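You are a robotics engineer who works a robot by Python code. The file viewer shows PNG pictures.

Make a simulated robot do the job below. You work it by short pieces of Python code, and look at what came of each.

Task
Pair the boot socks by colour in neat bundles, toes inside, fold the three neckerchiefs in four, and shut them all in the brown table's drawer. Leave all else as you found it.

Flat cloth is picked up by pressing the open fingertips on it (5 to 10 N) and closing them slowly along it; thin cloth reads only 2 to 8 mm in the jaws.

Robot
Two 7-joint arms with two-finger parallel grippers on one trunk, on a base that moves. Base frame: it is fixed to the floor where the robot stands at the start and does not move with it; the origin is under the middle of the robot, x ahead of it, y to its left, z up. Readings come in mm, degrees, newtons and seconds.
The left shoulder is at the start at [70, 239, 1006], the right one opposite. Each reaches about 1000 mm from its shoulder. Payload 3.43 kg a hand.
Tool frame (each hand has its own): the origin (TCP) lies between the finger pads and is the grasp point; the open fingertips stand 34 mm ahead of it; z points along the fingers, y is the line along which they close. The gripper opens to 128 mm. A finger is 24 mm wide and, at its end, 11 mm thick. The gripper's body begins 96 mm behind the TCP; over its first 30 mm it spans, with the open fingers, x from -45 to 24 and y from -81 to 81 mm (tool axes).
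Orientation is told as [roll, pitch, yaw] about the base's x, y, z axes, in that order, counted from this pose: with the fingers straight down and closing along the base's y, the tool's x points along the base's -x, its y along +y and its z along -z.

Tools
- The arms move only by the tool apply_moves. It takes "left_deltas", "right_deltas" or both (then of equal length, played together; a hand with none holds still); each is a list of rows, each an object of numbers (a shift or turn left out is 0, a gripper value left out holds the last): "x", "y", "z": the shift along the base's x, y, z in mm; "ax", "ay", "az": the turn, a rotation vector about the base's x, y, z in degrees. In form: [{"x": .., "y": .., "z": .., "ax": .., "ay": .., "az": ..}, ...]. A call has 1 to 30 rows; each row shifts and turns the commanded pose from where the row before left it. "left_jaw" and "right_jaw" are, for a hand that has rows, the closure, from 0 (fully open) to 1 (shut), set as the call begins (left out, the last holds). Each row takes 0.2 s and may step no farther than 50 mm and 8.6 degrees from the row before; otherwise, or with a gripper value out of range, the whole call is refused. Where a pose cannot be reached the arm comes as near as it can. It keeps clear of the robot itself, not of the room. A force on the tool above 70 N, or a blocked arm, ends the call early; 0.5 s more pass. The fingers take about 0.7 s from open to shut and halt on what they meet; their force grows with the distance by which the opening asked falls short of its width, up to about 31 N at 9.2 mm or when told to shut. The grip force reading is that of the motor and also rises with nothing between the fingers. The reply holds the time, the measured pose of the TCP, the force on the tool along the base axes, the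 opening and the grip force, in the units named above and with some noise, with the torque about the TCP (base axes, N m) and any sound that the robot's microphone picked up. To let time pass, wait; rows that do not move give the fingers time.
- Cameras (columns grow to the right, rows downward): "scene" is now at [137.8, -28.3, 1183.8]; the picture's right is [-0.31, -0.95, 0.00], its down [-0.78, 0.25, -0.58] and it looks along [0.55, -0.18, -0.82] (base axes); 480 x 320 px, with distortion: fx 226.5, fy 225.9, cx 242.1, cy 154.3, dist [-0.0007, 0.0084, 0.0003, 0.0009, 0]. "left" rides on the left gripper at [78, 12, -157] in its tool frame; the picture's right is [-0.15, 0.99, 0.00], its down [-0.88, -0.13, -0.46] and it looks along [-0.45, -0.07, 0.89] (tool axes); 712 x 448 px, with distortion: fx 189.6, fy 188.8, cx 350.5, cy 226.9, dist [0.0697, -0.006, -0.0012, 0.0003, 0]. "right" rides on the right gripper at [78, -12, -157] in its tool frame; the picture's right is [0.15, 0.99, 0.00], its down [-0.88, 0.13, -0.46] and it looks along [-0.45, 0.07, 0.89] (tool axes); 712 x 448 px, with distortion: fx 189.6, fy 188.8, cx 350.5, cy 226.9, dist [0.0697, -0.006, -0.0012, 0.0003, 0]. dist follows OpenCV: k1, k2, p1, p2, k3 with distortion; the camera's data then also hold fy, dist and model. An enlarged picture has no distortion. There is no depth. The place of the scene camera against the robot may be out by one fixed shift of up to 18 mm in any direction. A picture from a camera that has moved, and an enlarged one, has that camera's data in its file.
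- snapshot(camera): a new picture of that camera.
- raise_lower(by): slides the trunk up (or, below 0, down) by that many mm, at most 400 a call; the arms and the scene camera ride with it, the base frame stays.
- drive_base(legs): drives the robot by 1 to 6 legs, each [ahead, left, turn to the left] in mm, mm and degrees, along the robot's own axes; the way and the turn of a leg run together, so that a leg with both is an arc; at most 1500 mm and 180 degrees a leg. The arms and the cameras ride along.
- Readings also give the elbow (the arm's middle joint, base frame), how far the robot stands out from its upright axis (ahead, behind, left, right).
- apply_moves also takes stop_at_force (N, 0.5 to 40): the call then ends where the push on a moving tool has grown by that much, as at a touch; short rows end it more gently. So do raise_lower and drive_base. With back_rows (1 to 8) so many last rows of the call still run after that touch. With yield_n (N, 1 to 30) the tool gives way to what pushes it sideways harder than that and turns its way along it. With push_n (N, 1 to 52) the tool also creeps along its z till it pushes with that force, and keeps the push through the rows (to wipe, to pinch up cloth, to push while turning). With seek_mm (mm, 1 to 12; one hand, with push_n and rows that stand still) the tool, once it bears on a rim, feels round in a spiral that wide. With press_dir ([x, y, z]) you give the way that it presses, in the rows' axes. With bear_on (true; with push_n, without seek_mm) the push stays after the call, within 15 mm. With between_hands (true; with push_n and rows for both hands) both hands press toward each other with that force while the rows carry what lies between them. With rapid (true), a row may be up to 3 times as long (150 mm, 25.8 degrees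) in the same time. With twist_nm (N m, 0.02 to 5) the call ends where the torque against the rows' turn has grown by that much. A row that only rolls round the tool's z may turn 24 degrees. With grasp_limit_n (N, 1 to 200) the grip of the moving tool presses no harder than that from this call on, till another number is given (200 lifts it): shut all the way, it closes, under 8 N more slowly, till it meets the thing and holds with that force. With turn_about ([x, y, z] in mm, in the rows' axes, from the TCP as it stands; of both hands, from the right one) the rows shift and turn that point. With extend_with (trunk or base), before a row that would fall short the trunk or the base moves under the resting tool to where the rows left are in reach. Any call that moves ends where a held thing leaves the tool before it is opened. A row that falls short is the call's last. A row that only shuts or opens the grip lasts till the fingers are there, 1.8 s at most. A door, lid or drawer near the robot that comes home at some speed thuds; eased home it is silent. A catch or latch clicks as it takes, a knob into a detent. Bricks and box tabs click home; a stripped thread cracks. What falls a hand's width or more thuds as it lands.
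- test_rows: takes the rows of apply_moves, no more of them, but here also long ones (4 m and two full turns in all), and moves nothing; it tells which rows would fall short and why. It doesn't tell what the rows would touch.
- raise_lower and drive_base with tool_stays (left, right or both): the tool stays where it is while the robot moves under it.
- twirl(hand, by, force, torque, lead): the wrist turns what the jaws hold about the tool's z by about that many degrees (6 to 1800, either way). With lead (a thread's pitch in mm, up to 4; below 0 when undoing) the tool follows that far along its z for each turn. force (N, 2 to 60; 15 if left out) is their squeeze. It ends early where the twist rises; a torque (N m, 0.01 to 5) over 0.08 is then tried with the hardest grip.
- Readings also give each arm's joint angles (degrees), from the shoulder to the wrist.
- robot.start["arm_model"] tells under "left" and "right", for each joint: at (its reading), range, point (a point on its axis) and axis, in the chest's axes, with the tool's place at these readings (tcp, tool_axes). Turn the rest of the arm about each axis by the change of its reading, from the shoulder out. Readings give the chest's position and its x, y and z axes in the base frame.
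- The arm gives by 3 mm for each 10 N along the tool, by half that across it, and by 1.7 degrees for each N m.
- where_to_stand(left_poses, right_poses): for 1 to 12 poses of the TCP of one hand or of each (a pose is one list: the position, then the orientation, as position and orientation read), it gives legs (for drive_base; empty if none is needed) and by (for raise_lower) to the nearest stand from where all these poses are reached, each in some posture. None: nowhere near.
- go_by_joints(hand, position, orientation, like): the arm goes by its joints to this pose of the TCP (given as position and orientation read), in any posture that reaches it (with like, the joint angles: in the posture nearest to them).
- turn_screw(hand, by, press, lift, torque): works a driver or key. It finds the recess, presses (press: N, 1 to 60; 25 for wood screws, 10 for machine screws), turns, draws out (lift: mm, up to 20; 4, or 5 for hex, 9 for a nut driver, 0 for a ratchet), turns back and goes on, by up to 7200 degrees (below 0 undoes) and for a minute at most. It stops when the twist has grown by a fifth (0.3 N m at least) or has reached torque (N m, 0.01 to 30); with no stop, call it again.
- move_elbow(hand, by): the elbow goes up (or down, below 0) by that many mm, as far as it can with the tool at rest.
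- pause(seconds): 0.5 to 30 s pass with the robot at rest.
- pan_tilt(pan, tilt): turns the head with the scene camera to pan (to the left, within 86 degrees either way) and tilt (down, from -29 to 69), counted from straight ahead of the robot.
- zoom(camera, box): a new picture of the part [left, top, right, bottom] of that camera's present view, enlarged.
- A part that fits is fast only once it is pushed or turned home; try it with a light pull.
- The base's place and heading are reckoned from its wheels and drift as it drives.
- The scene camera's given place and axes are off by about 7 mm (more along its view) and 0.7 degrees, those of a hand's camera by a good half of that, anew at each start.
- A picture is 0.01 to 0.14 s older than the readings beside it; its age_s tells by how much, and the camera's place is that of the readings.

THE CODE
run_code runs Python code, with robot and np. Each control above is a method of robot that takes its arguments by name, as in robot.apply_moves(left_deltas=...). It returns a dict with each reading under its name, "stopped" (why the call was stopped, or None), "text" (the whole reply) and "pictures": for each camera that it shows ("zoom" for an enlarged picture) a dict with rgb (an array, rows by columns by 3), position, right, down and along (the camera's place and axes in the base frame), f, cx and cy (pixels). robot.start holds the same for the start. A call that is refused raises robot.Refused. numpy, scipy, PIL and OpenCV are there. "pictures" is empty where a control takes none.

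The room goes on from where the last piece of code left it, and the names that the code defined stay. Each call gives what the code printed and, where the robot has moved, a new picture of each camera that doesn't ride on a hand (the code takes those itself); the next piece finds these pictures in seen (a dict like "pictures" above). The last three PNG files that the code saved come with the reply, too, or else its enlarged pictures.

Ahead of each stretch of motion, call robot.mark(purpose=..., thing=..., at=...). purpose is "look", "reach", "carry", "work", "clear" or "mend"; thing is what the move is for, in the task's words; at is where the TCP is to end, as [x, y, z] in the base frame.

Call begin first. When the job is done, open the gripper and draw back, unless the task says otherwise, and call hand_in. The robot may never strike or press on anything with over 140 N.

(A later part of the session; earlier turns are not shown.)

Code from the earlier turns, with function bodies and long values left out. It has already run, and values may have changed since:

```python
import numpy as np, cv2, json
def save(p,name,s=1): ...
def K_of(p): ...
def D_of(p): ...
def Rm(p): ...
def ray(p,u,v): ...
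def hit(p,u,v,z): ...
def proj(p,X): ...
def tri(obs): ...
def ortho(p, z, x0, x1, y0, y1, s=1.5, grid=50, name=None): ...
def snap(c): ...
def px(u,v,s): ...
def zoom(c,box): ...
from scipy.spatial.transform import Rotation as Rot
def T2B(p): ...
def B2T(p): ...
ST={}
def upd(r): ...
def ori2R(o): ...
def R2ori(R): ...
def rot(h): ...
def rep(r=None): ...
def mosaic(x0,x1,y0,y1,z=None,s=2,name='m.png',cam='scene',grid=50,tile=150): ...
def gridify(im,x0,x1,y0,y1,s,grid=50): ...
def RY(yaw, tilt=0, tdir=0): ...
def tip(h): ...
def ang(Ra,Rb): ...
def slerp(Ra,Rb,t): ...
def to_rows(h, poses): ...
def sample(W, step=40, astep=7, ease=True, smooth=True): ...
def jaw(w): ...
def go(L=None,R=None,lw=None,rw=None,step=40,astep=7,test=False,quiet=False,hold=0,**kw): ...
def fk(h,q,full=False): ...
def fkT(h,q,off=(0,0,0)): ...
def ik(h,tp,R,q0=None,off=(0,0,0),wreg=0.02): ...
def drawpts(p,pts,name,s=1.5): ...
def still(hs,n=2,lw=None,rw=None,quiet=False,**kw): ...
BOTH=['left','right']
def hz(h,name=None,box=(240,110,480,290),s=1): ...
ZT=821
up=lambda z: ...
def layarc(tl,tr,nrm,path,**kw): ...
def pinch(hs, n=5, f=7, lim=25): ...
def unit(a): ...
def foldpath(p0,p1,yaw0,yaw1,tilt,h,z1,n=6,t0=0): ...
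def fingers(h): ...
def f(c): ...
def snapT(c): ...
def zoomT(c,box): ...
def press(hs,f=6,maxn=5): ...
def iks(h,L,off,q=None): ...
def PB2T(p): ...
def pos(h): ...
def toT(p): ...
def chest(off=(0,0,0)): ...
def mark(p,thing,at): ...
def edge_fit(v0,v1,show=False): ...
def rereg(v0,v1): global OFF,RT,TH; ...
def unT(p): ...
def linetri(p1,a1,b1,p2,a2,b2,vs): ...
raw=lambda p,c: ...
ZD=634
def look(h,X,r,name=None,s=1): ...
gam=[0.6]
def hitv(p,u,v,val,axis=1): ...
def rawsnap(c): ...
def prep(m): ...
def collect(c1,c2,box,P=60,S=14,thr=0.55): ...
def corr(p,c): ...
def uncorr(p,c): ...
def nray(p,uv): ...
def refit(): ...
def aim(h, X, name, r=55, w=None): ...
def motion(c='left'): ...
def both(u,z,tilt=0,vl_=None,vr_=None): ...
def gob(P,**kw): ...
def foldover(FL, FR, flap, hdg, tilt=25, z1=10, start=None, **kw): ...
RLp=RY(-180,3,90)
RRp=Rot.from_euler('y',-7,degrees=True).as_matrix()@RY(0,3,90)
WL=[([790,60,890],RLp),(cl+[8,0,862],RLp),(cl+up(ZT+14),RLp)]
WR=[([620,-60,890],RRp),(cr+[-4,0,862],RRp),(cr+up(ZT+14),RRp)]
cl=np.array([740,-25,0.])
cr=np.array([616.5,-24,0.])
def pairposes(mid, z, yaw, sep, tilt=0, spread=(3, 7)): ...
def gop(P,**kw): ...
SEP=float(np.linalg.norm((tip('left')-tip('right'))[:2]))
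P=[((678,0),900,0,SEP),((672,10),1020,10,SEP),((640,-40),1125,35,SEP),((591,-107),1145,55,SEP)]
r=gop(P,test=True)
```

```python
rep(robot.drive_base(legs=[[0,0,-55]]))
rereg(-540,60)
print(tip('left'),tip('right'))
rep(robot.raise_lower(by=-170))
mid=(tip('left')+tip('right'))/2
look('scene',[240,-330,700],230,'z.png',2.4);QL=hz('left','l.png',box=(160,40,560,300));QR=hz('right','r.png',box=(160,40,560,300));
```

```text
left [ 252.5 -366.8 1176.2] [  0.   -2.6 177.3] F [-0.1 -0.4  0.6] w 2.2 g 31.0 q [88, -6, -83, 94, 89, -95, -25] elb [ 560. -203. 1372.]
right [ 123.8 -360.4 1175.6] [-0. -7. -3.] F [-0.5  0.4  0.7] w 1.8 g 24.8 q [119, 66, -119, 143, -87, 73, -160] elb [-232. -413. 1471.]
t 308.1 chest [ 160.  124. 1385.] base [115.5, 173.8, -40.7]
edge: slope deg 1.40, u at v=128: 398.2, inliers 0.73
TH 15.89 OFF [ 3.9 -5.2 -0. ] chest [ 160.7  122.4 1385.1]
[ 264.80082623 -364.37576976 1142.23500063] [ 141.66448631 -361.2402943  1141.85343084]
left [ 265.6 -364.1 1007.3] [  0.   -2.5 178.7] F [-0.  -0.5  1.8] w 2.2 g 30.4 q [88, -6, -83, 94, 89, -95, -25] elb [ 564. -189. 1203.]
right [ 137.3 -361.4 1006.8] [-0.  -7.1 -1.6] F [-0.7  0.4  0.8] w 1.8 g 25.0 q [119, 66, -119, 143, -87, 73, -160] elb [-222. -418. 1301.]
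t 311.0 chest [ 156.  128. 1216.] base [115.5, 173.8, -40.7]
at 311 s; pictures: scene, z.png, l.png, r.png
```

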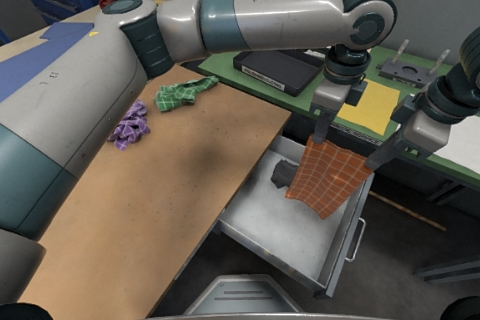

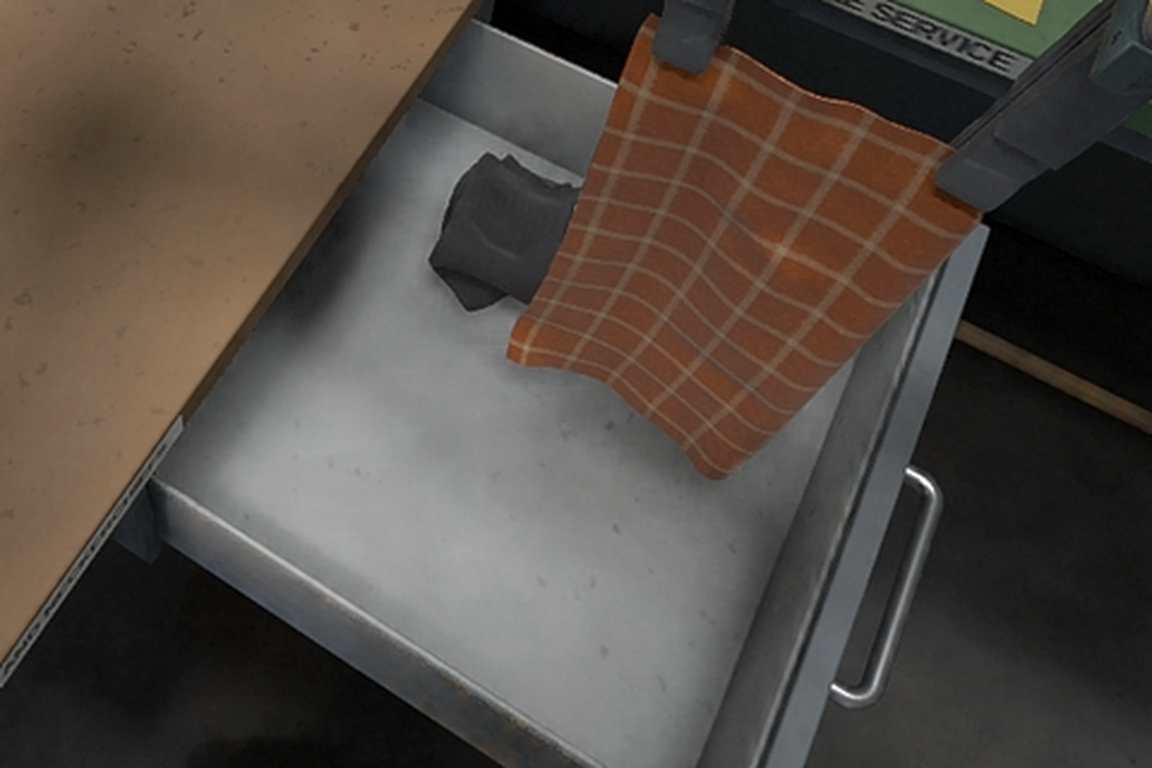

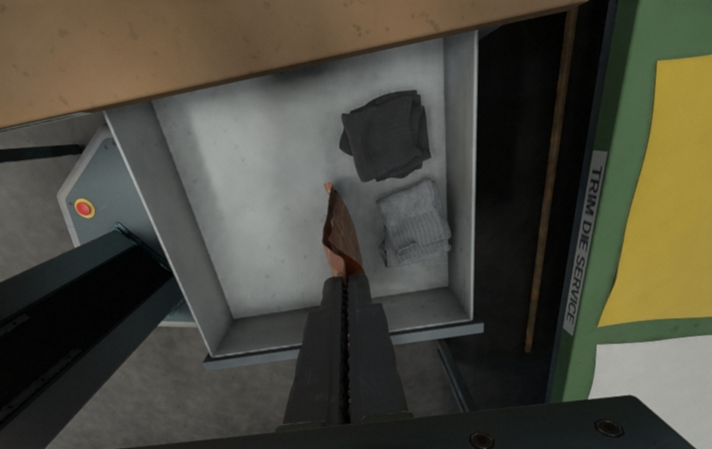

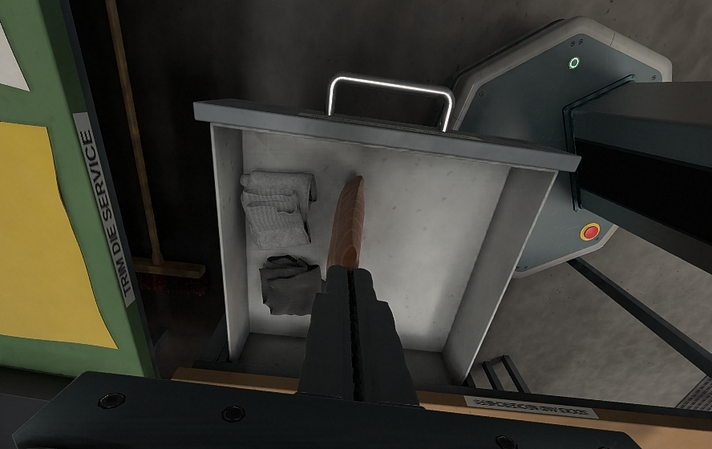

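```python
mark('work','orange neckerchief',[153,-190,815])
P=[((213,-372),944,0,SEP),((213,-330),916,0,SEP),((213,-275),862,0,SEP),((213,-218),803,0,SEP),((213,-190),782,0,SEP)]
r=gop(P+[((213,-340),ZD+12,0,SEP,25)],test=True)
W=[pairposes(*p) for p in P[-1:]+[((213,-340),ZD+12,0,SEP,25)]]
iks('left',[w[0] for w in W],(0,0,0));iks('right',[w[1] for w in W],(0,0,0))
if 'every row' in r['text']:
    gop(P,step=22)
    ortho(zoomT('left',[160,40,560,300]),ZD+2,80,380,-460,-130,s=2.6,name='l.png',grid=25);ortho(zoomT('right',[160,40,560,300]),ZD+2,80,380,-460,-130,s=2.6,name='r.png',grid=25)
    look('scene',[215,-280,700],200,'z.png',2);
```

```text
13 rows: right hand would fall short: row 3, 4, 5, 6, 7, 10, 11, 12, 13 (row 3: joint 4 at its end (1 is at the shoulder); short by 39.0 mm and 0.0 degrees; another posture of the arm reaches the last pose; with extend_with the robot looks for a place from which the rows are in reach)
   left [ 273.80419833 -190.          782.        ] [ 68.   5. -99. 122.  66. -90.  -5.] 0.0 [ 620. -129. 1050.]
   left [ 273.80419833 -340.          646.        ] [ 58. -19. -94.  42.  79. -92. -58.] 0.0 [ 437. -172. 1004.]
   right [ 152.19580167 -190.          782.        ] [  47.   47.  -85.  142. -126.   90. -146.] 68.6 [-123. -417. 1003.]
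   right [ 152.19580167 -340.          646.        ] [  86.   44. -145.  112.  -97.   28. -170.] 39.2 [ -70. -485. 1168.]
at 311 s; pictures: scene
```

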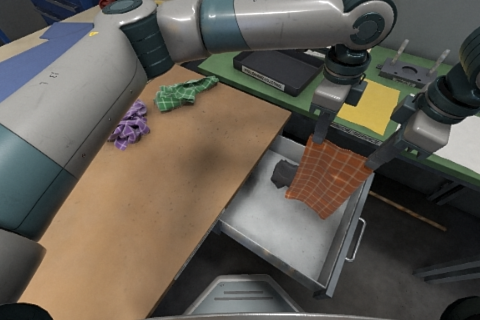

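```python
def pairposes(mid,z,yaw,sep,tilt=0,ry=0,spread=(3,7)):
    Z=Rot.from_euler('z',yaw,degrees=True).as_matrix();T=Rot.from_euler('x',tilt,degrees=True).as_matrix()
    m=np.array([mid[0],mid[1],z],float);o=Z@np.array([sep/2,0,0])
    return (m+o,Z@T@Rot.from_euler('y',spread[0],degrees=True).as_matrix()@RY(-180)),(m-o,Z@T@Rot.from_euler('y',-spread[1],degrees=True).as_matrix()@RY(ry))
for off in [(0,0,0,0),(0,0,0,-12),(0,0,0,-22),(0,0,40,-12)]:
  for ta,tf,ry in [(25,22,-20),(15,22,-25)]:
    print(off,ta,tf,ry)
    W=[pairposes(*p) for p in [((213,-330),916,0,SEP,8,0),((213,-275),862,0,SEP,ta*.8,0),((213,-195),782,0,SEP,ta,0),((213,-270),720,0,SEP,tf,ry*.6),((213,-342),ZD+12,0,SEP,tf,ry)]]
    for k,h in enumerate(BOTH):
        q=ST[h+'_joint angles'];o=[]
        for w in W:
            q,e,el=ik(h,*w[k],q,off=off);o.append((e,int(q[3]),int(q[6]),int(el[2])))
        print('  ',h,o)
```

```text
(0, 0, 0, 0) 25 22 -20
   left [(0.0, 93, -25, 1161), (0.0, 91, -26, 1116), (0.0, 99, -22, 1054), (0.0, 80, -35, 1039), (0.0, 48, -54, 1017)]
   right [(0.0, 141, -162, 1274), (0.0, 139, -166, 1238), (0.0, 140, -153, 1167), (0.0, 126, -156, 1155), (0.0, 107, -169, 1122)]
(0, 0, 0, 0) 15 22 -25
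   left [(0.0, 93, -25, 1161), (0.0, 100, -21, 1121), (0.0, 108, -15, 1060), (0.0, 80, -35, 1036), (0.0, 48, -54, 1015)]
   right [(0.0, 141, -162, 1274), (11.1, 142, -157, 1212), (23.3, 142, -151, 1081), (0.0, 126, -157, 1083), (0.0, 107, -164, 1059)]
(0, 0, 0, -12) 25 22 -20
   left [(0.0, 103, -17, 1157), (0.0, 102, -18, 1110), (0.0, 108, -14, 1049), (0.0, 91, -26, 1034), (0.0, 65, -43, 1010)]
   right [(0.0, 132, -167, 1287), (0.0, 130, -170, 1208), (0.0, 133, -162, 1137), (0.0, 119, -164, 1120), (8.4, 101, -170, 1083)]
(0, 0, 0, -12) 15 22 -25
   left [(0.0, 103, -17, 1157), (0.0, 109, -13, 1116), (0.0, 117, -7, 1054), (0.0, 91, -26, 1030), (0.0, 65, -43, 1008)]
   right [(0.0, 132, -167, 1287), (0.0, 136, -159, 1246), (0.0, 140, -145, 1157), (0.0, 119, -160, 1130), (0.0, 99, -169, 1091)]
(0, 0, 0, -22) 25 22 -20
   left [(0.0, 112, -10, 1156), (0.0, 110, -11, 1109), (0.0, 115, -8, 1048), (0.0, 99, -20, 1035), (0.0, 76, -36, 1010)]
   right [(3.3, 125, -170, 1158), (8.7, 124, -170, 1055), (0.0, 126, -170, 1003), (0.1, 112, -170, 1050), (21.9, 96, -170, 1076)]
(0, 0, 0, -22) 15 22 -25
   left [(0.0, 112, -10, 1156), (0.0, 117, -6, 1115), (0.0, 124, -1, 1052), (0.0, 99, -20, 1029), (0.0, 76, -36, 1005)]
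   right [(3.3, 125, -170, 1158), (0.0, 129, -166, 1114), (0.0, 133, -160, 1044), (0.0, 112, -168, 1026), (9.3, 93, -170, 1053)]
(0, 0, 40, -12) 25 22 -20
   left [(0.0, 103, -18, 1173), (0.0, 100, -20, 1131), (0.0, 104, -17, 1071), (0.0, 87, -29, 1057), (0.0, 58, -48, 1033)]
   right [(0.0, 131, -166, 1302), (1.3, 128, -170, 1197), (0.0, 129, -164, 1130), (0.0, 114, -166, 1114), (14.5, 97, -170, 1115)]
(0, 0, 40, -12) 15 22 -25
   left [(0.0, 103, -18, 1173), (0.0, 107, -15, 1135), (0.0, 114, -10, 1076), (0.0, 87, -29, 1054), (0.0, 58, -48, 1031)]
   right [(0.0, 131, -166, 1302), (0.0, 134, -159, 1256), (0.0, 136, -146, 1166), (0.0, 114, -162, 1141), (3.6, 95, -170, 1092)]
at 311 s; pictures: none, as the robot has not moved
```

```python
P=[((213,-372),944,0,SEP,3,-3),((213,-330),916,0,SEP,12,-8),((213,-275),862,0,SEP,24,-10),((213,-218),803,0,SEP,28,-10),((213,-192),782,0,SEP,28,-10)]
r=gop(P+[((213,-270),720,0,SEP,24,-18),((213,-342),ZD+12,0,SEP,22,-25)],test=True)
if 'every row' in r['text']:
    gop(P,step=22)
    ortho(zoomT('left',[160,40,560,300]),ZD+2,80,380,-460,-130,s=2.6,name='l.png',grid=25);ortho(zoomT('right',[160,40,560,300]),ZD+2,80,380,-460,-130,s=2.6,name='r.png',grid=25)
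    look('scene',[215,-280,700],200,'z.png',2);
```

```text
14 rows: every row is in reach
  > left joints allow a turn about the tool's z of: [140.0, -220.0]
  > right joints allow a turn about the tool's z of: [320.0, -30.0]
left [ 276.5 -207.6  810.9] [ -28.2   -2.7 -178.5] F [0.9 0.1 1.6] w 2.2 g 30.9 q [68, -1, -96, 97, 94, -95, -22] elb [ 579. -146. 1051.]
right [ 147.9 -206.7  811.1] [ 28.7  -1.4 -11.9] F [-1.2  0.1 -0.4] w 1.8 g 25.1 q [83, 56, -125, 139, -101, 48, -148] elb [-152. -457. 1164.]
t 314.9 chest [ 156.  129. 1216.] base [115.5, 173.8, -40.7]
at 315 s; pictures: scene, l.png, r.png, z.png
```

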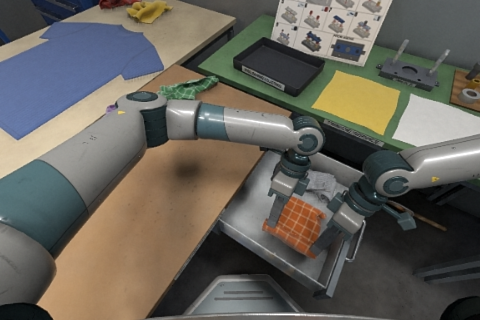

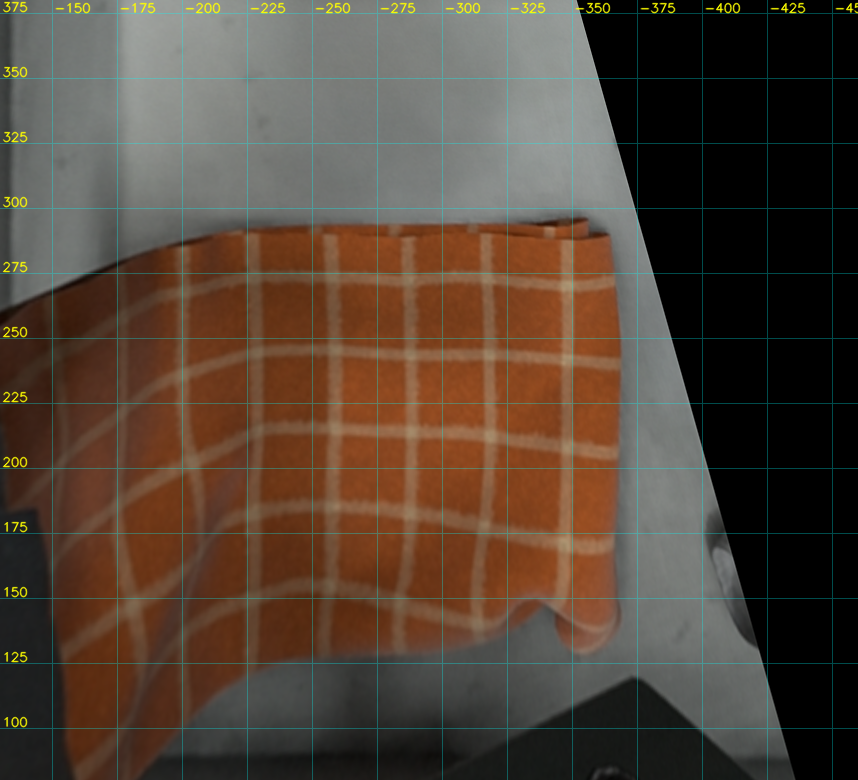

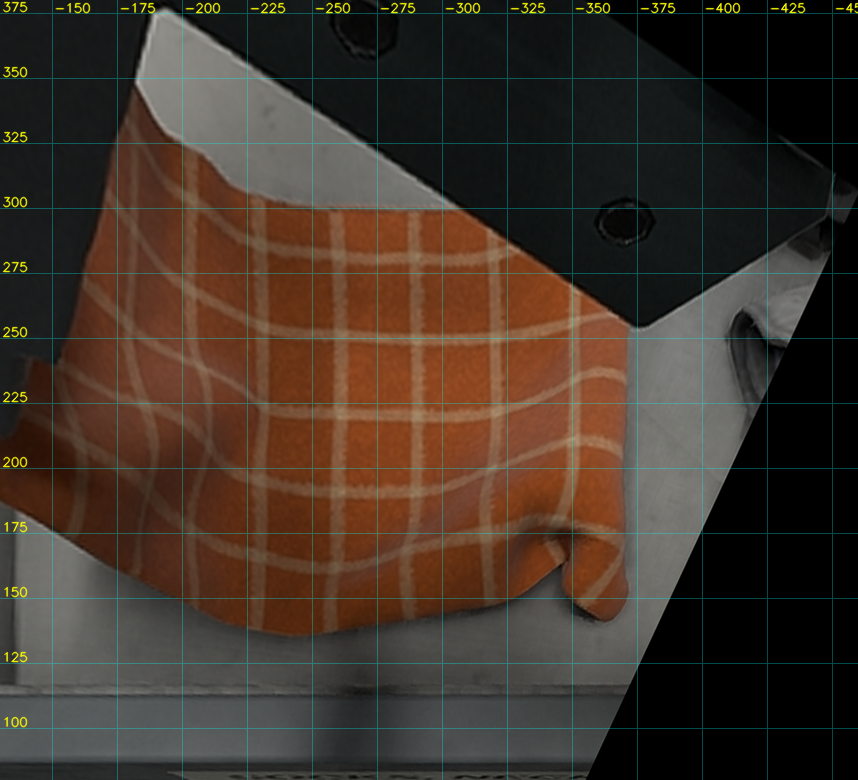

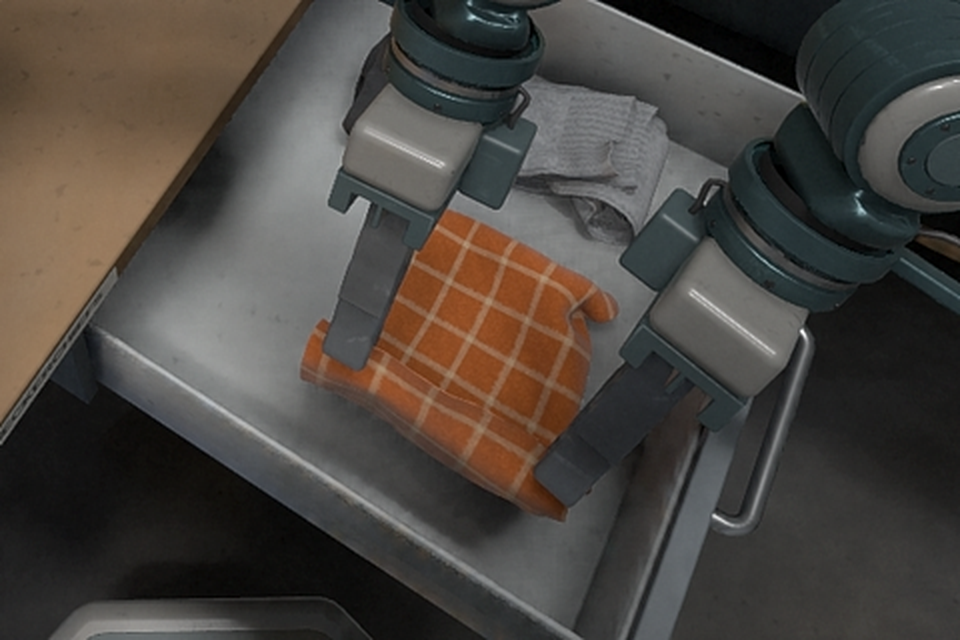

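```python
gam[0]=0.75
a=look('right',[160,-345,645],50,'r.png',1.3);b=look('left',[160,-345,645],50,'l.png',1.3);c=look('scene',[160,-345,645],50,'z.png',2)
```

```text
at 315 s; pictures: r.png, l.png, z.png
```

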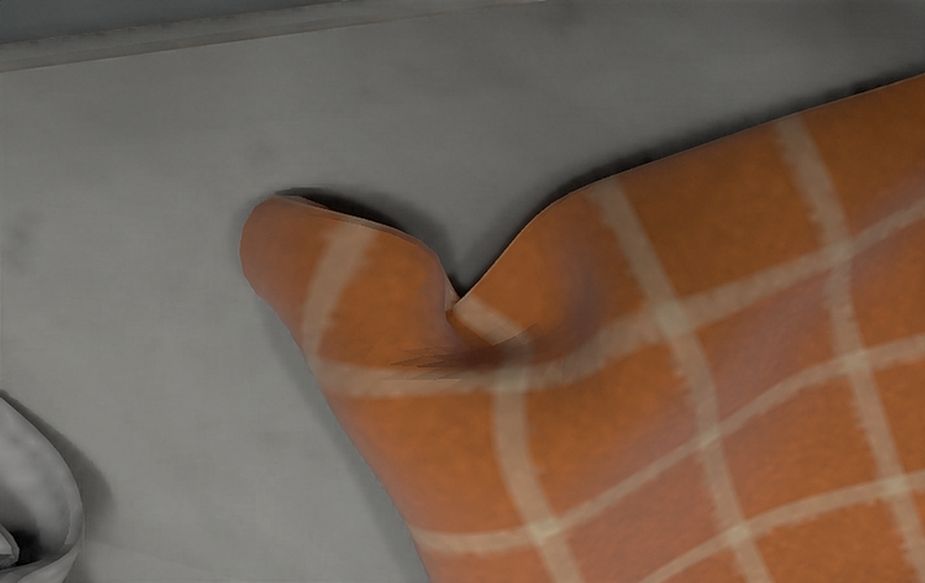

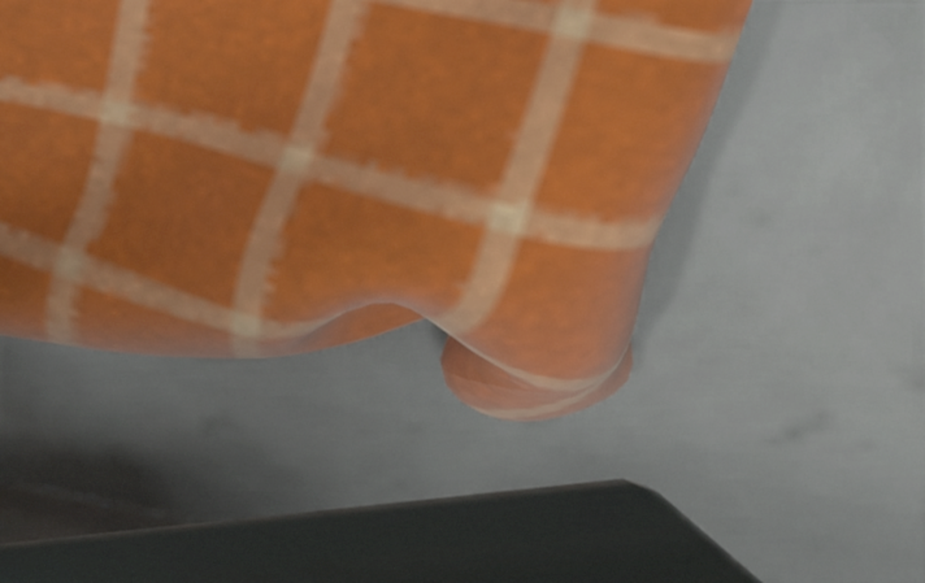

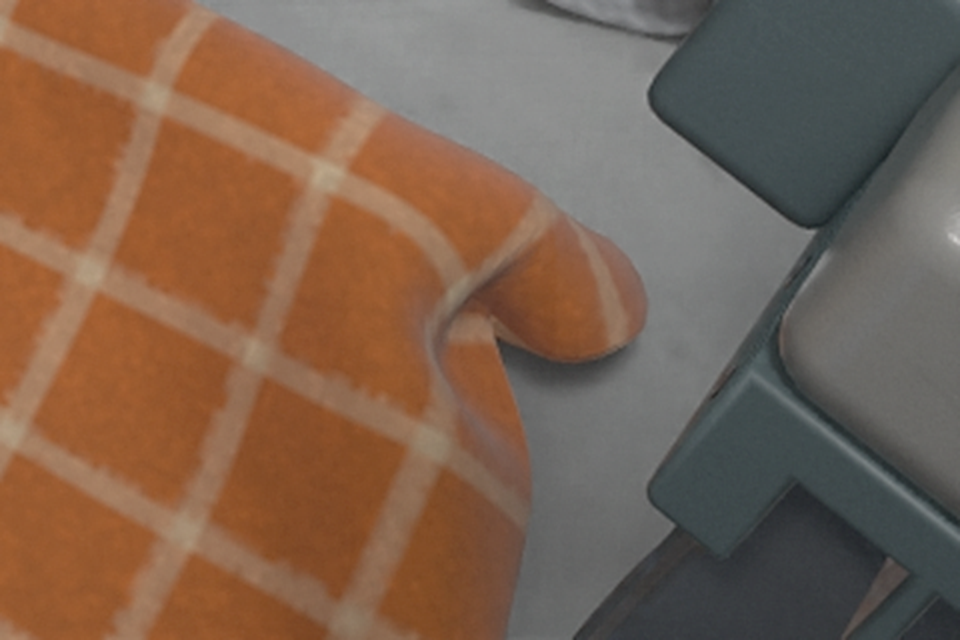

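```python
mark('mend','orange neckerchief',[153,-380,985])
P=[((213,-260),850,0,SEP,24,-10),((213,-330),915,0,SEP,12,-8),((213,-378),955,0,SEP,-4,-3)]
r=gop(P,test=True)
if 'every row' in r['text']:
    gop(P,step=25)
    upd(robot.pause(seconds=1))
    Qs=look('scene',[213,-378,690],110,'z.png',2);QL=look('left',[213,-378,660],90,'l.png',1.2);QR=look('right',[180,-378,660],90,'r.png',1.2)
```

```text
9 rows: every row is in reach
  > left joints allow a turn about the tool's z of: [140.0, -200.0]
  > right joints allow a turn about the tool's z of: [330.0, -10.0]
left [ 274.5 -376.8  988.8] [  4.1  -2.9 179.6] F [ 0.2 -0.4 -0.2] w 2.2 g 30.6 q [86, -4, -84, 96, 84, -92, -24] elb [ 574. -184. 1190.]
right [ 147.8 -376.9  988.7] [-3.5 -7.1 -2.9] F [-0.8  0.9  0. ] w 1.8 g 24.5 q [113, 64, -116, 143, -94, 74, -156] elb [-208. -428. 1286.]
t 317.9 chest [ 156.  128. 1216.] base [115.5, 173.8, -40.7]
at 320 s; pictures: scene, z.png, l.png, r.png
```

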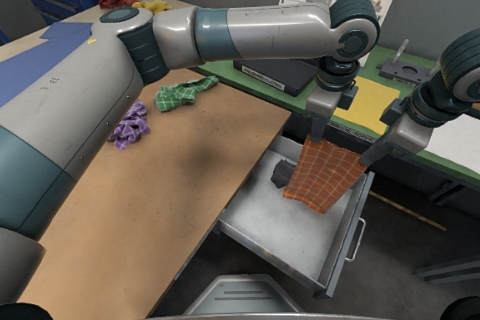

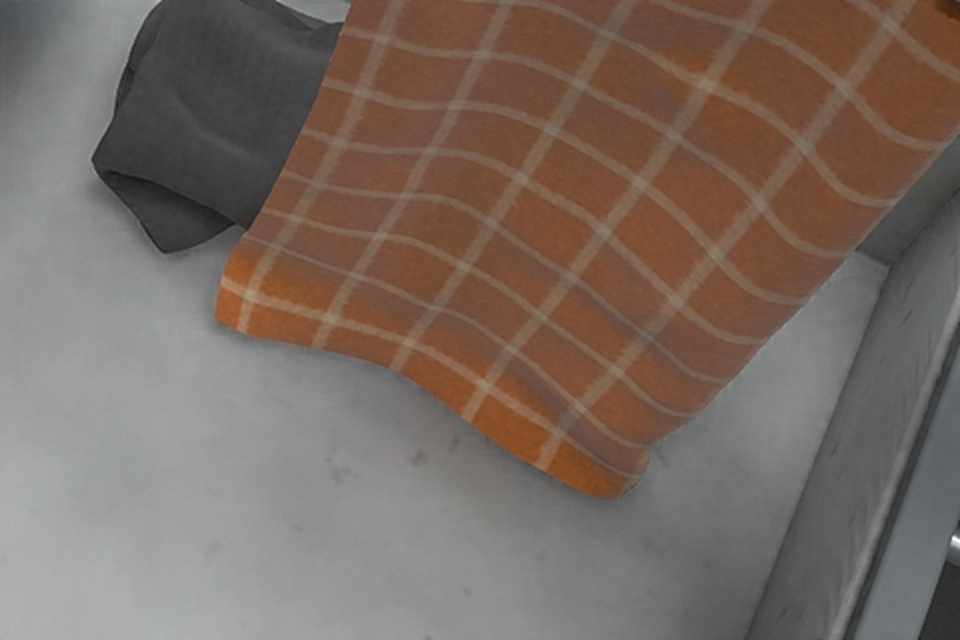

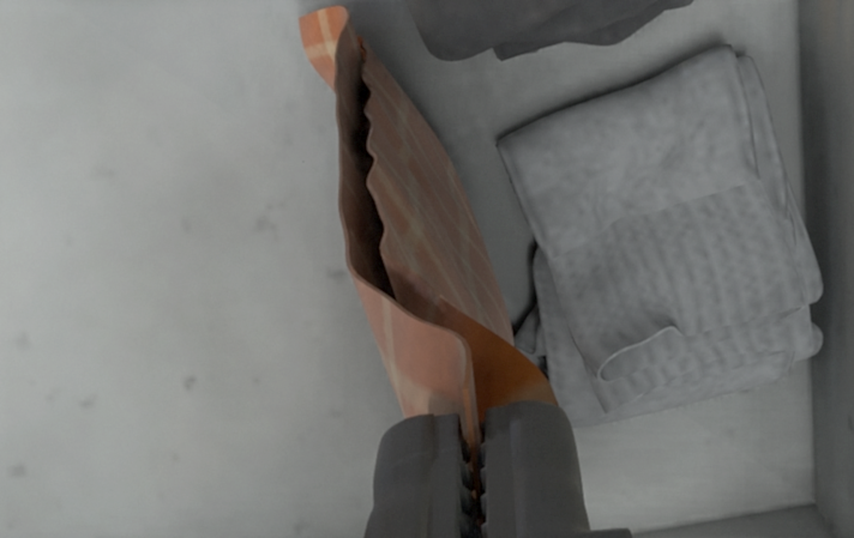

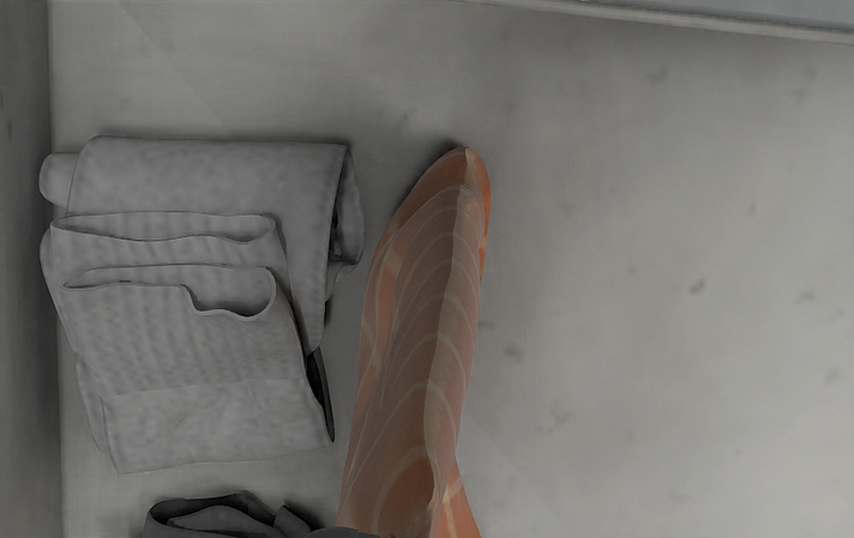

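```python
print(tri([(Qs,*px(215,315,2)),(QL,*px(300,17,1.2))]))
print(tri([(Qs,*px(250,296,2)),(QL,*px(327,48,1.2))]))
print(tri([(Qs,*px(640,480,2)),(QR,*px(467,148,1.2))]))
print(tri([(Qs,*px(163,253,2)),(QL,*px(420,0,1.2))]))
print(tip('left'),tip('right'))
```

```text
(array([ 297.30413831, -350.38983035,  652.23921214]), [0.5011261780152749, 0.5011261780153848])
(array([ 288.91147571, -357.34634589,  665.28009577]), [0.446304354921896, 0.4463043549219019])
(array([ 144.32032182, -372.36035226,  652.54887887]), [0.7861698328342807, 0.7861698328342122])
(array([ 310.71589886, -379.67980765,  637.73778212]), [18.912307025252556, 18.91230702525257])
[ 272.6318666 -379.1974372  955.1304438] [ 151.98452162 -379.03356181  955.03101695]
at 320 s; pictures: none, as the robot has not moved
```

```python
def feas(P,off):
    W=[pairposes(*p) for p in P]
    for k,h in enumerate(BOTH):
        q=ST[h+'_joint angles'];o=[]
        for w in W:
            q,e,el=ik(h,*w[k],q,off=off);o.append((e,int(q[3]),int(q[5]),int(q[6]),int(el[2])))
        print('  ',h,o)
for off,t0,ry in [((0,0,0,0),50,-20),((0,0,0,0),55,-10),((0,80,0,0),35,-15),((0,0,0,-12),42,-15)]:
    print(off,t0,ry)
    feas([((213,-290),960,0,SEP,t0*.6,ry*.6),((213,-195),950,0,SEP,t0,ry),((213,-290),915,0,SEP,t0*.7,ry),((213,-385),790,0,SEP,5,-10),((213,-310),720,0,SEP,-5,-5),((213,-240),ZD+12,0,SEP,-10,0)],off)
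```

```text
(0, 0, 0, 0) 50 -20
   left [(0.0, 79, -110, -28, 1160), (0.0, 83, -113, -21, 1122), (0.0, 72, -108, -34, 1147), (0.0, 78, -83, -36, 1108), (0.0, 100, -77, -19, 1051), (0.0, 108, -75, -10, 988)]
   right [(0.0, 132, 70, -167, 1255), (0.0, 134, 62, -164, 1223), (0.0, 127, 66, -166, 1235), (0.0, 129, 59, -158, 1198), (0.0, 139, 69, -135, 1116), (0.0, 137, 80, -126, 1019)]
(0, 0, 0, 0) 55 -10
   left [(0.0, 76, -113, -29, 1155), (0.0, 79, -113, -25, 1132), (0.0, 68, -108, -37, 1160), (0.0, 78, -80, -35, 1124), (0.0, 100, -74, -17, 1068), (0.0, 108, -73, -7, 1003)]
   right [(0.0, 130, 80, -170, 1191), (0.0, 130, 73, -170, 1145), (0.0, 124, 83, -170, 1133), (0.0, 129, 77, -163, 1103), (0.0, 139, 81, -150, 1035), (0.0, 137, 86, -146, 960)]
(0, 80, 0, 0) 35 -15
   left [(0.0, 67, -108, -39, 1178), (0.0, 78, -113, -28, 1144), (0.0, 62, -107, -43, 1159), (0.0, 53, -84, -51, 1111), (0.0, 83, -75, -31, 1055), (0.0, 94, -72, -21, 996)]
   right [(0.1, 125, 85, -170, 1199), (0.0, 130, 78, -161, 1182), (0.0, 121, 81, -169, 1183), (3.9, 116, 43, -170, 1278), (0.0, 129, 52, -140, 1191), (0.0, 130, 64, -127, 1097)]
(0, 0, 0, -12) 42 -15
   left [(0.0, 96, -103, -18, 1166), (0.0, 101, -104, -12, 1128), (0.0, 91, -102, -22, 1143), (0.0, 90, -84, -27, 1102), (0.0, 109, -80, -11, 1040), (0.0, 115, -79, -3, 977)]
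   right [(0.0, 126, 70, -169, 1266), (0.0, 130, 64, -164, 1229), (0.0, 123, 67, -168, 1240), (0.0, 120, 60, -162, 1194), (0.0, 132, 68, -142, 1110), (0.0, 131, 77, -134, 1021)]
at 320 s; pictures: none, as the robot has not moved
```

```python
for h in ('left','right'): print(h,tip(h).round(1))
p=snapT('scene'); 
from PIL import Image
Image.fromarray(p['rgb']).resize((1200,800),Image.LANCZOS).save('s.png')
for h in ('left','right'):
    q=snapT(h); Image.fromarray(q['rgb']).resize((1068,672),Image.LANCZOS).save(h+'.png')
```

```text
left [ 272.6 -379.2  955.1]
right [ 152. -379.  955.]
at 320 s; pictures: s.png, left.png, right.png
```

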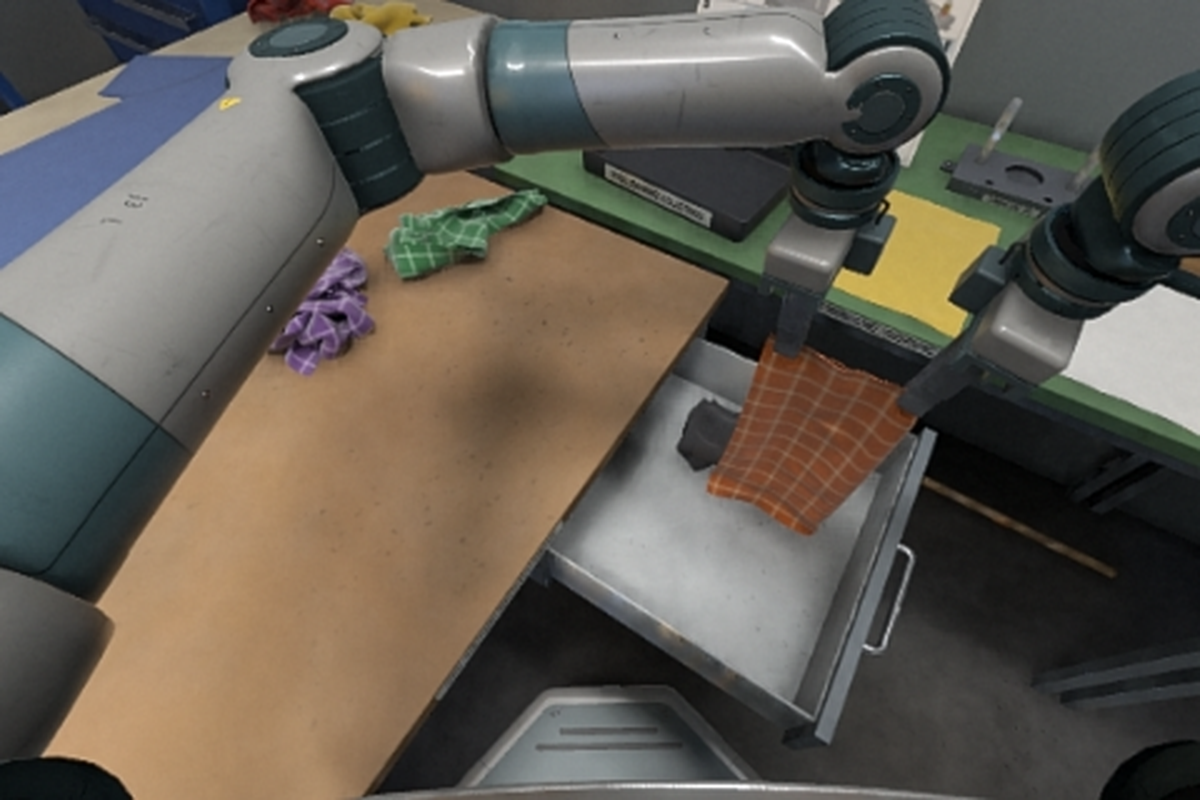

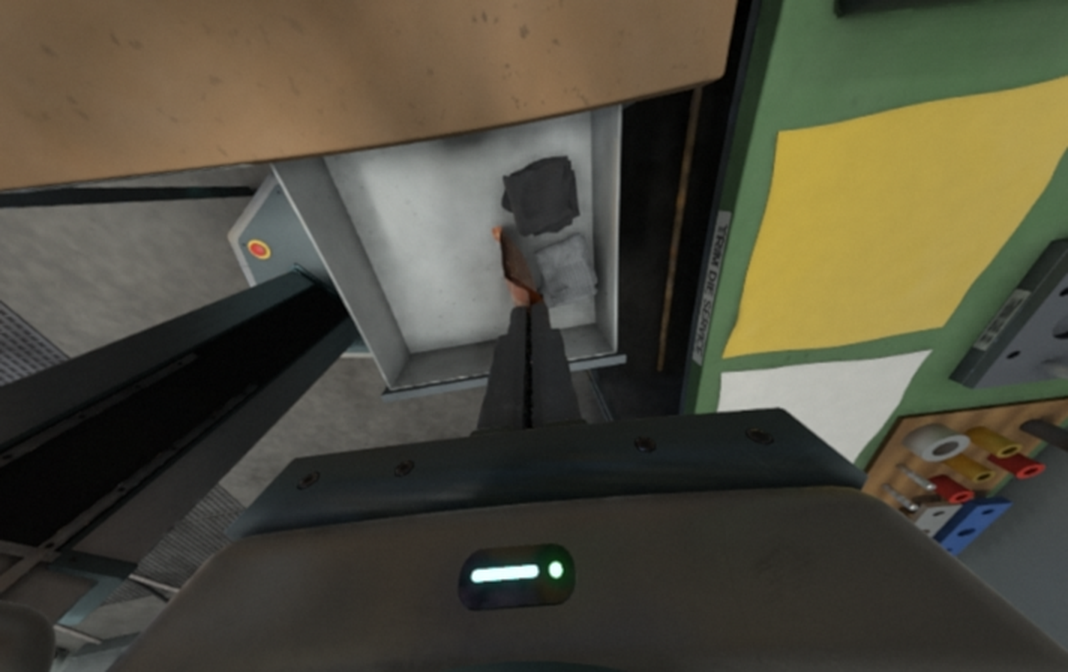

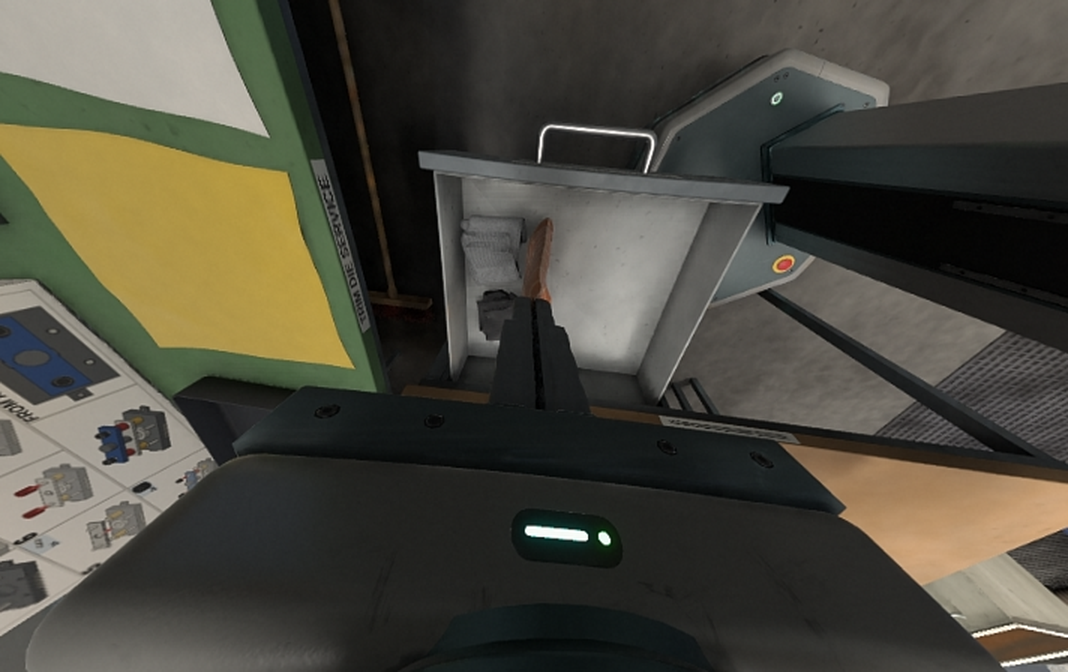

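```python
P=[((213,-290),960,0,SEP,30,-12),((213,-205),952,0,SEP,48,-20)]
P2=[((213,-290),915,0,SEP,35,-20),((213,-385),790,0,SEP,5,-10)]
t=gop(P+P2,test=True)
print(t['text'] if isinstance(t,dict) else t)
```

```text
17 rows: every row is in reach
every row is in reach
at 320 s; pictures: scene
```

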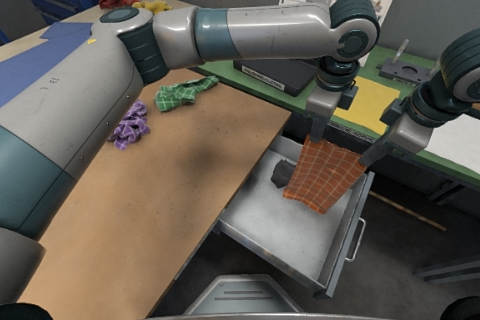

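```python
mark('mend','orange neckerchief',(213,-205,975))
r=gop(P,step=30)
robot.pause(seconds=1.0)
p=snapT('scene'); Image.fromarray(p['rgb']).resize((1200,800),Image.LANCZOS).save('s.png')
for h in ('left','right'):
    look(h,np.array([213,-190,660.]),140,h+'.png',1)
```

```text
> left joints allow a turn about the tool's z of: [150.0, -230.0]
  > right joints allow a turn about the tool's z of: [350.0, -10.0]
left [ 275.8 -230.2  975.2] [ -47.7   -2.  -177.8] F [ 0.6 -0.3  1.5] w 2.2 g 30.6 q [87, -8, -99, 84, 130, -103, -28] elb [ 551. -194. 1190.]
right [ 148.4 -230.1  973.9] [ 47.7  10.  -18.4] F [-1.6  0.3 -1.1] w 1.8 g 24.4 q [97, 65, -116, 134, -50, 63, -164] elb [-205. -436. 1232.]
t 322.2 chest [ 156.  128. 1219.] base [115.5, 173.8, -40.7]
at 324 s; pictures: scene, s.png, left.png, right.png
```

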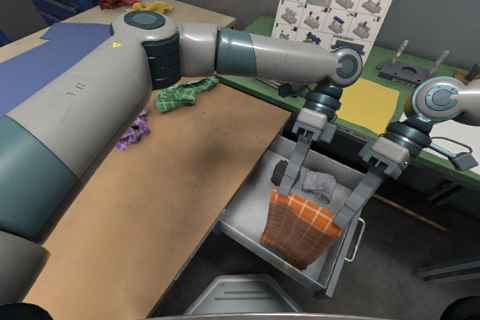

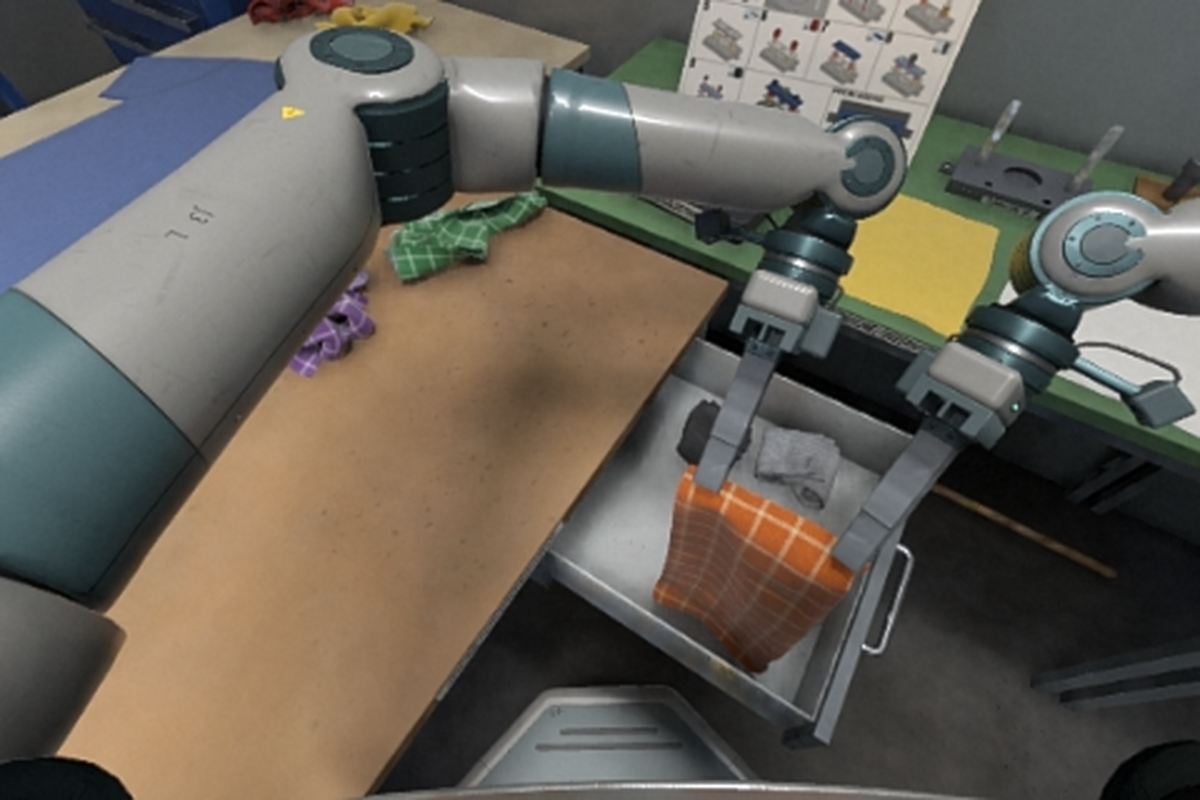

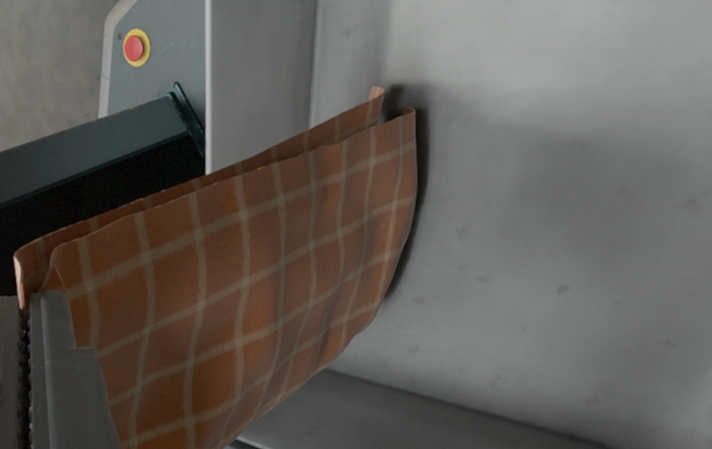

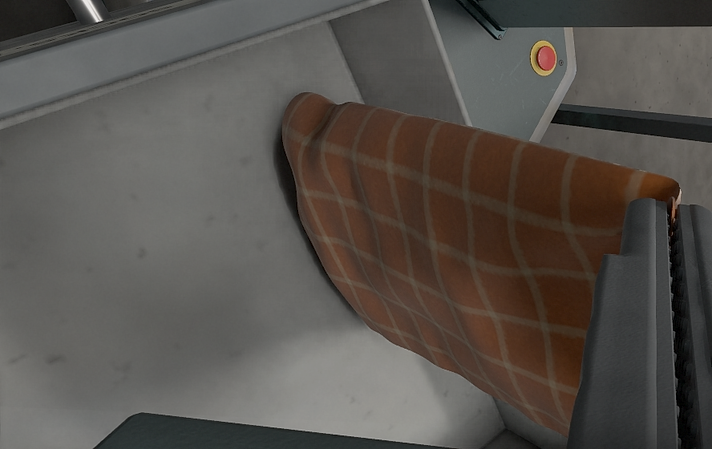

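```python
mark('work','orange neckerchief',(213,-385,824))
P2=[((213,-235),938,0,SEP,44,-20),((213,-295),912,0,SEP,35,-20),((213,-345),860,0,SEP,20,-15),((213,-385),790,0,SEP,5,-10)]
t=gop(P2,test=True)
r=gop(P2,step=22)
robot.pause(seconds=0.6)
p=snapT('scene'); Image.fromarray(p['rgb']).resize((1200,800),Image.LANCZOS).save('s.png')
for h in ('left','right'):
    look(h,np.array([213,-280,640.]),150,h+'.png',1)
```

```text
9 rows: every row is in reach
  > left joints allow a turn about the tool's z of: [130.0, -210.0]
  > right joints allow a turn about the tool's z of: [330.0, -20.0]
left [ 275.5 -387.5  823. ] [  -5.    -3.1 -179.7] F [ 0.3 -0.7  1.4] w 2.2 g 30.9 q [84, -9, -107, 80, 93, -73, -34] elb [ 537. -196. 1160.]
right [ 148.7 -387.5  824.2] [  6.1  -5.9 -10.9] F [-1.   0.3  0.2] w 1.8 g 24.3 q [93, 61, -124, 130, -106, 58, -156] elb [-184. -448. 1209.]
t 327.1 chest [ 156.  128. 1213.] base [115.5, 173.8, -40.7]
at 328 s; pictures: scene, s.png, left.png, right.png
```

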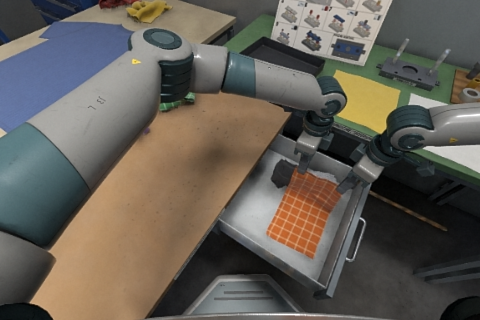

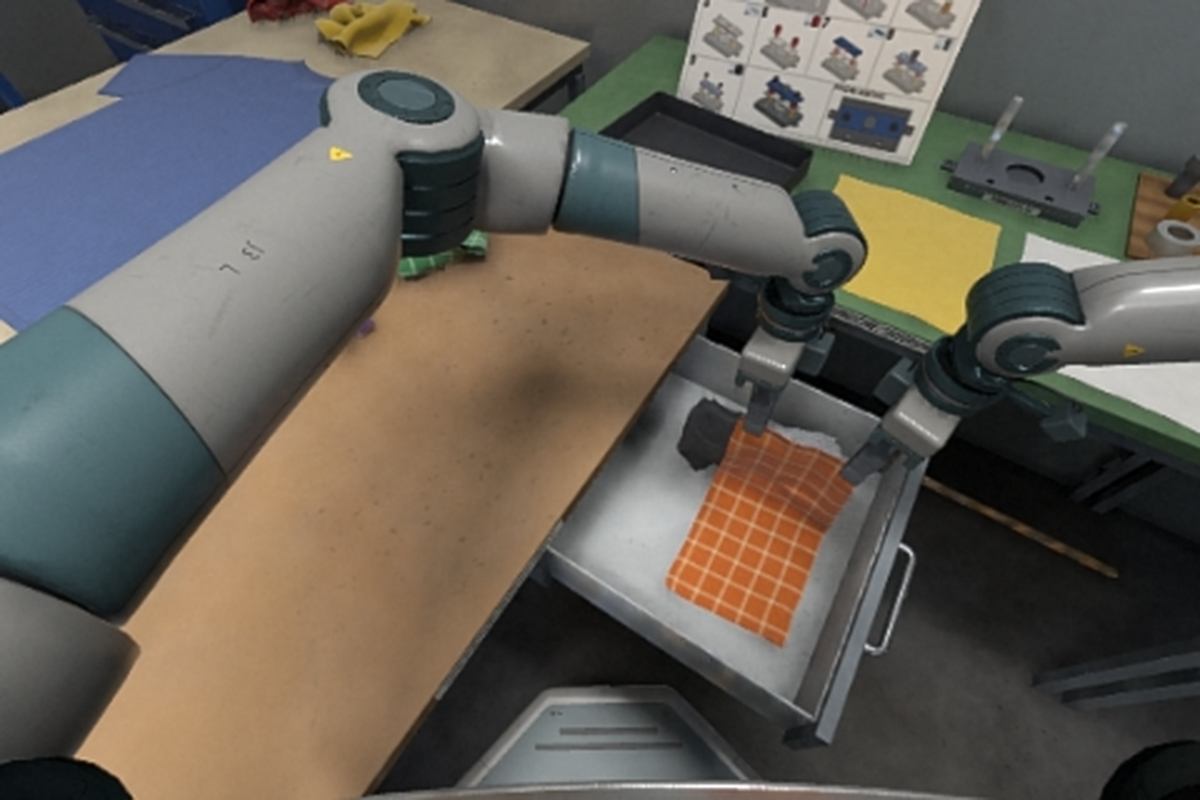

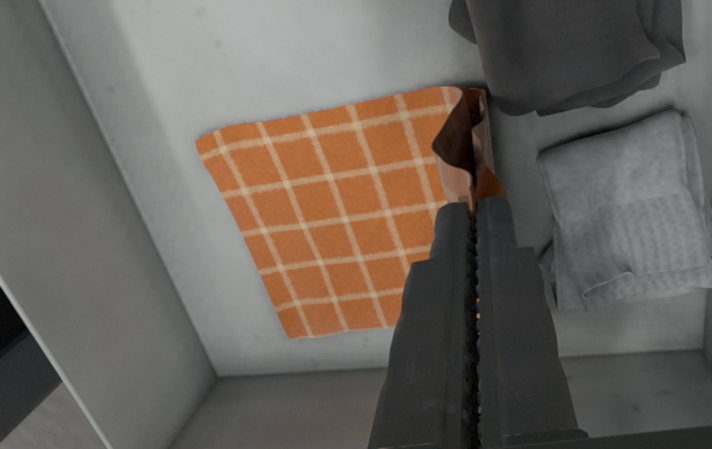

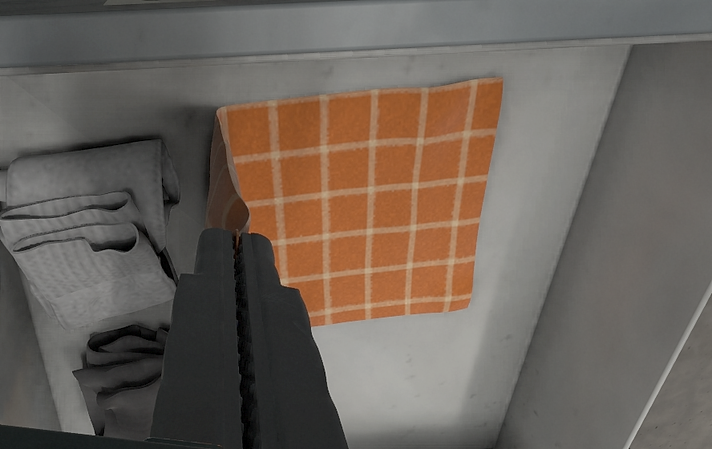

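```python
for h in ('left','right'):
    mosaic(90,340,-420,-150,z=ZD+4,s=3,cam=h,name=h+'.png',grid=25)
```

```text
at 328 s; pictures: left.png, right.png
```

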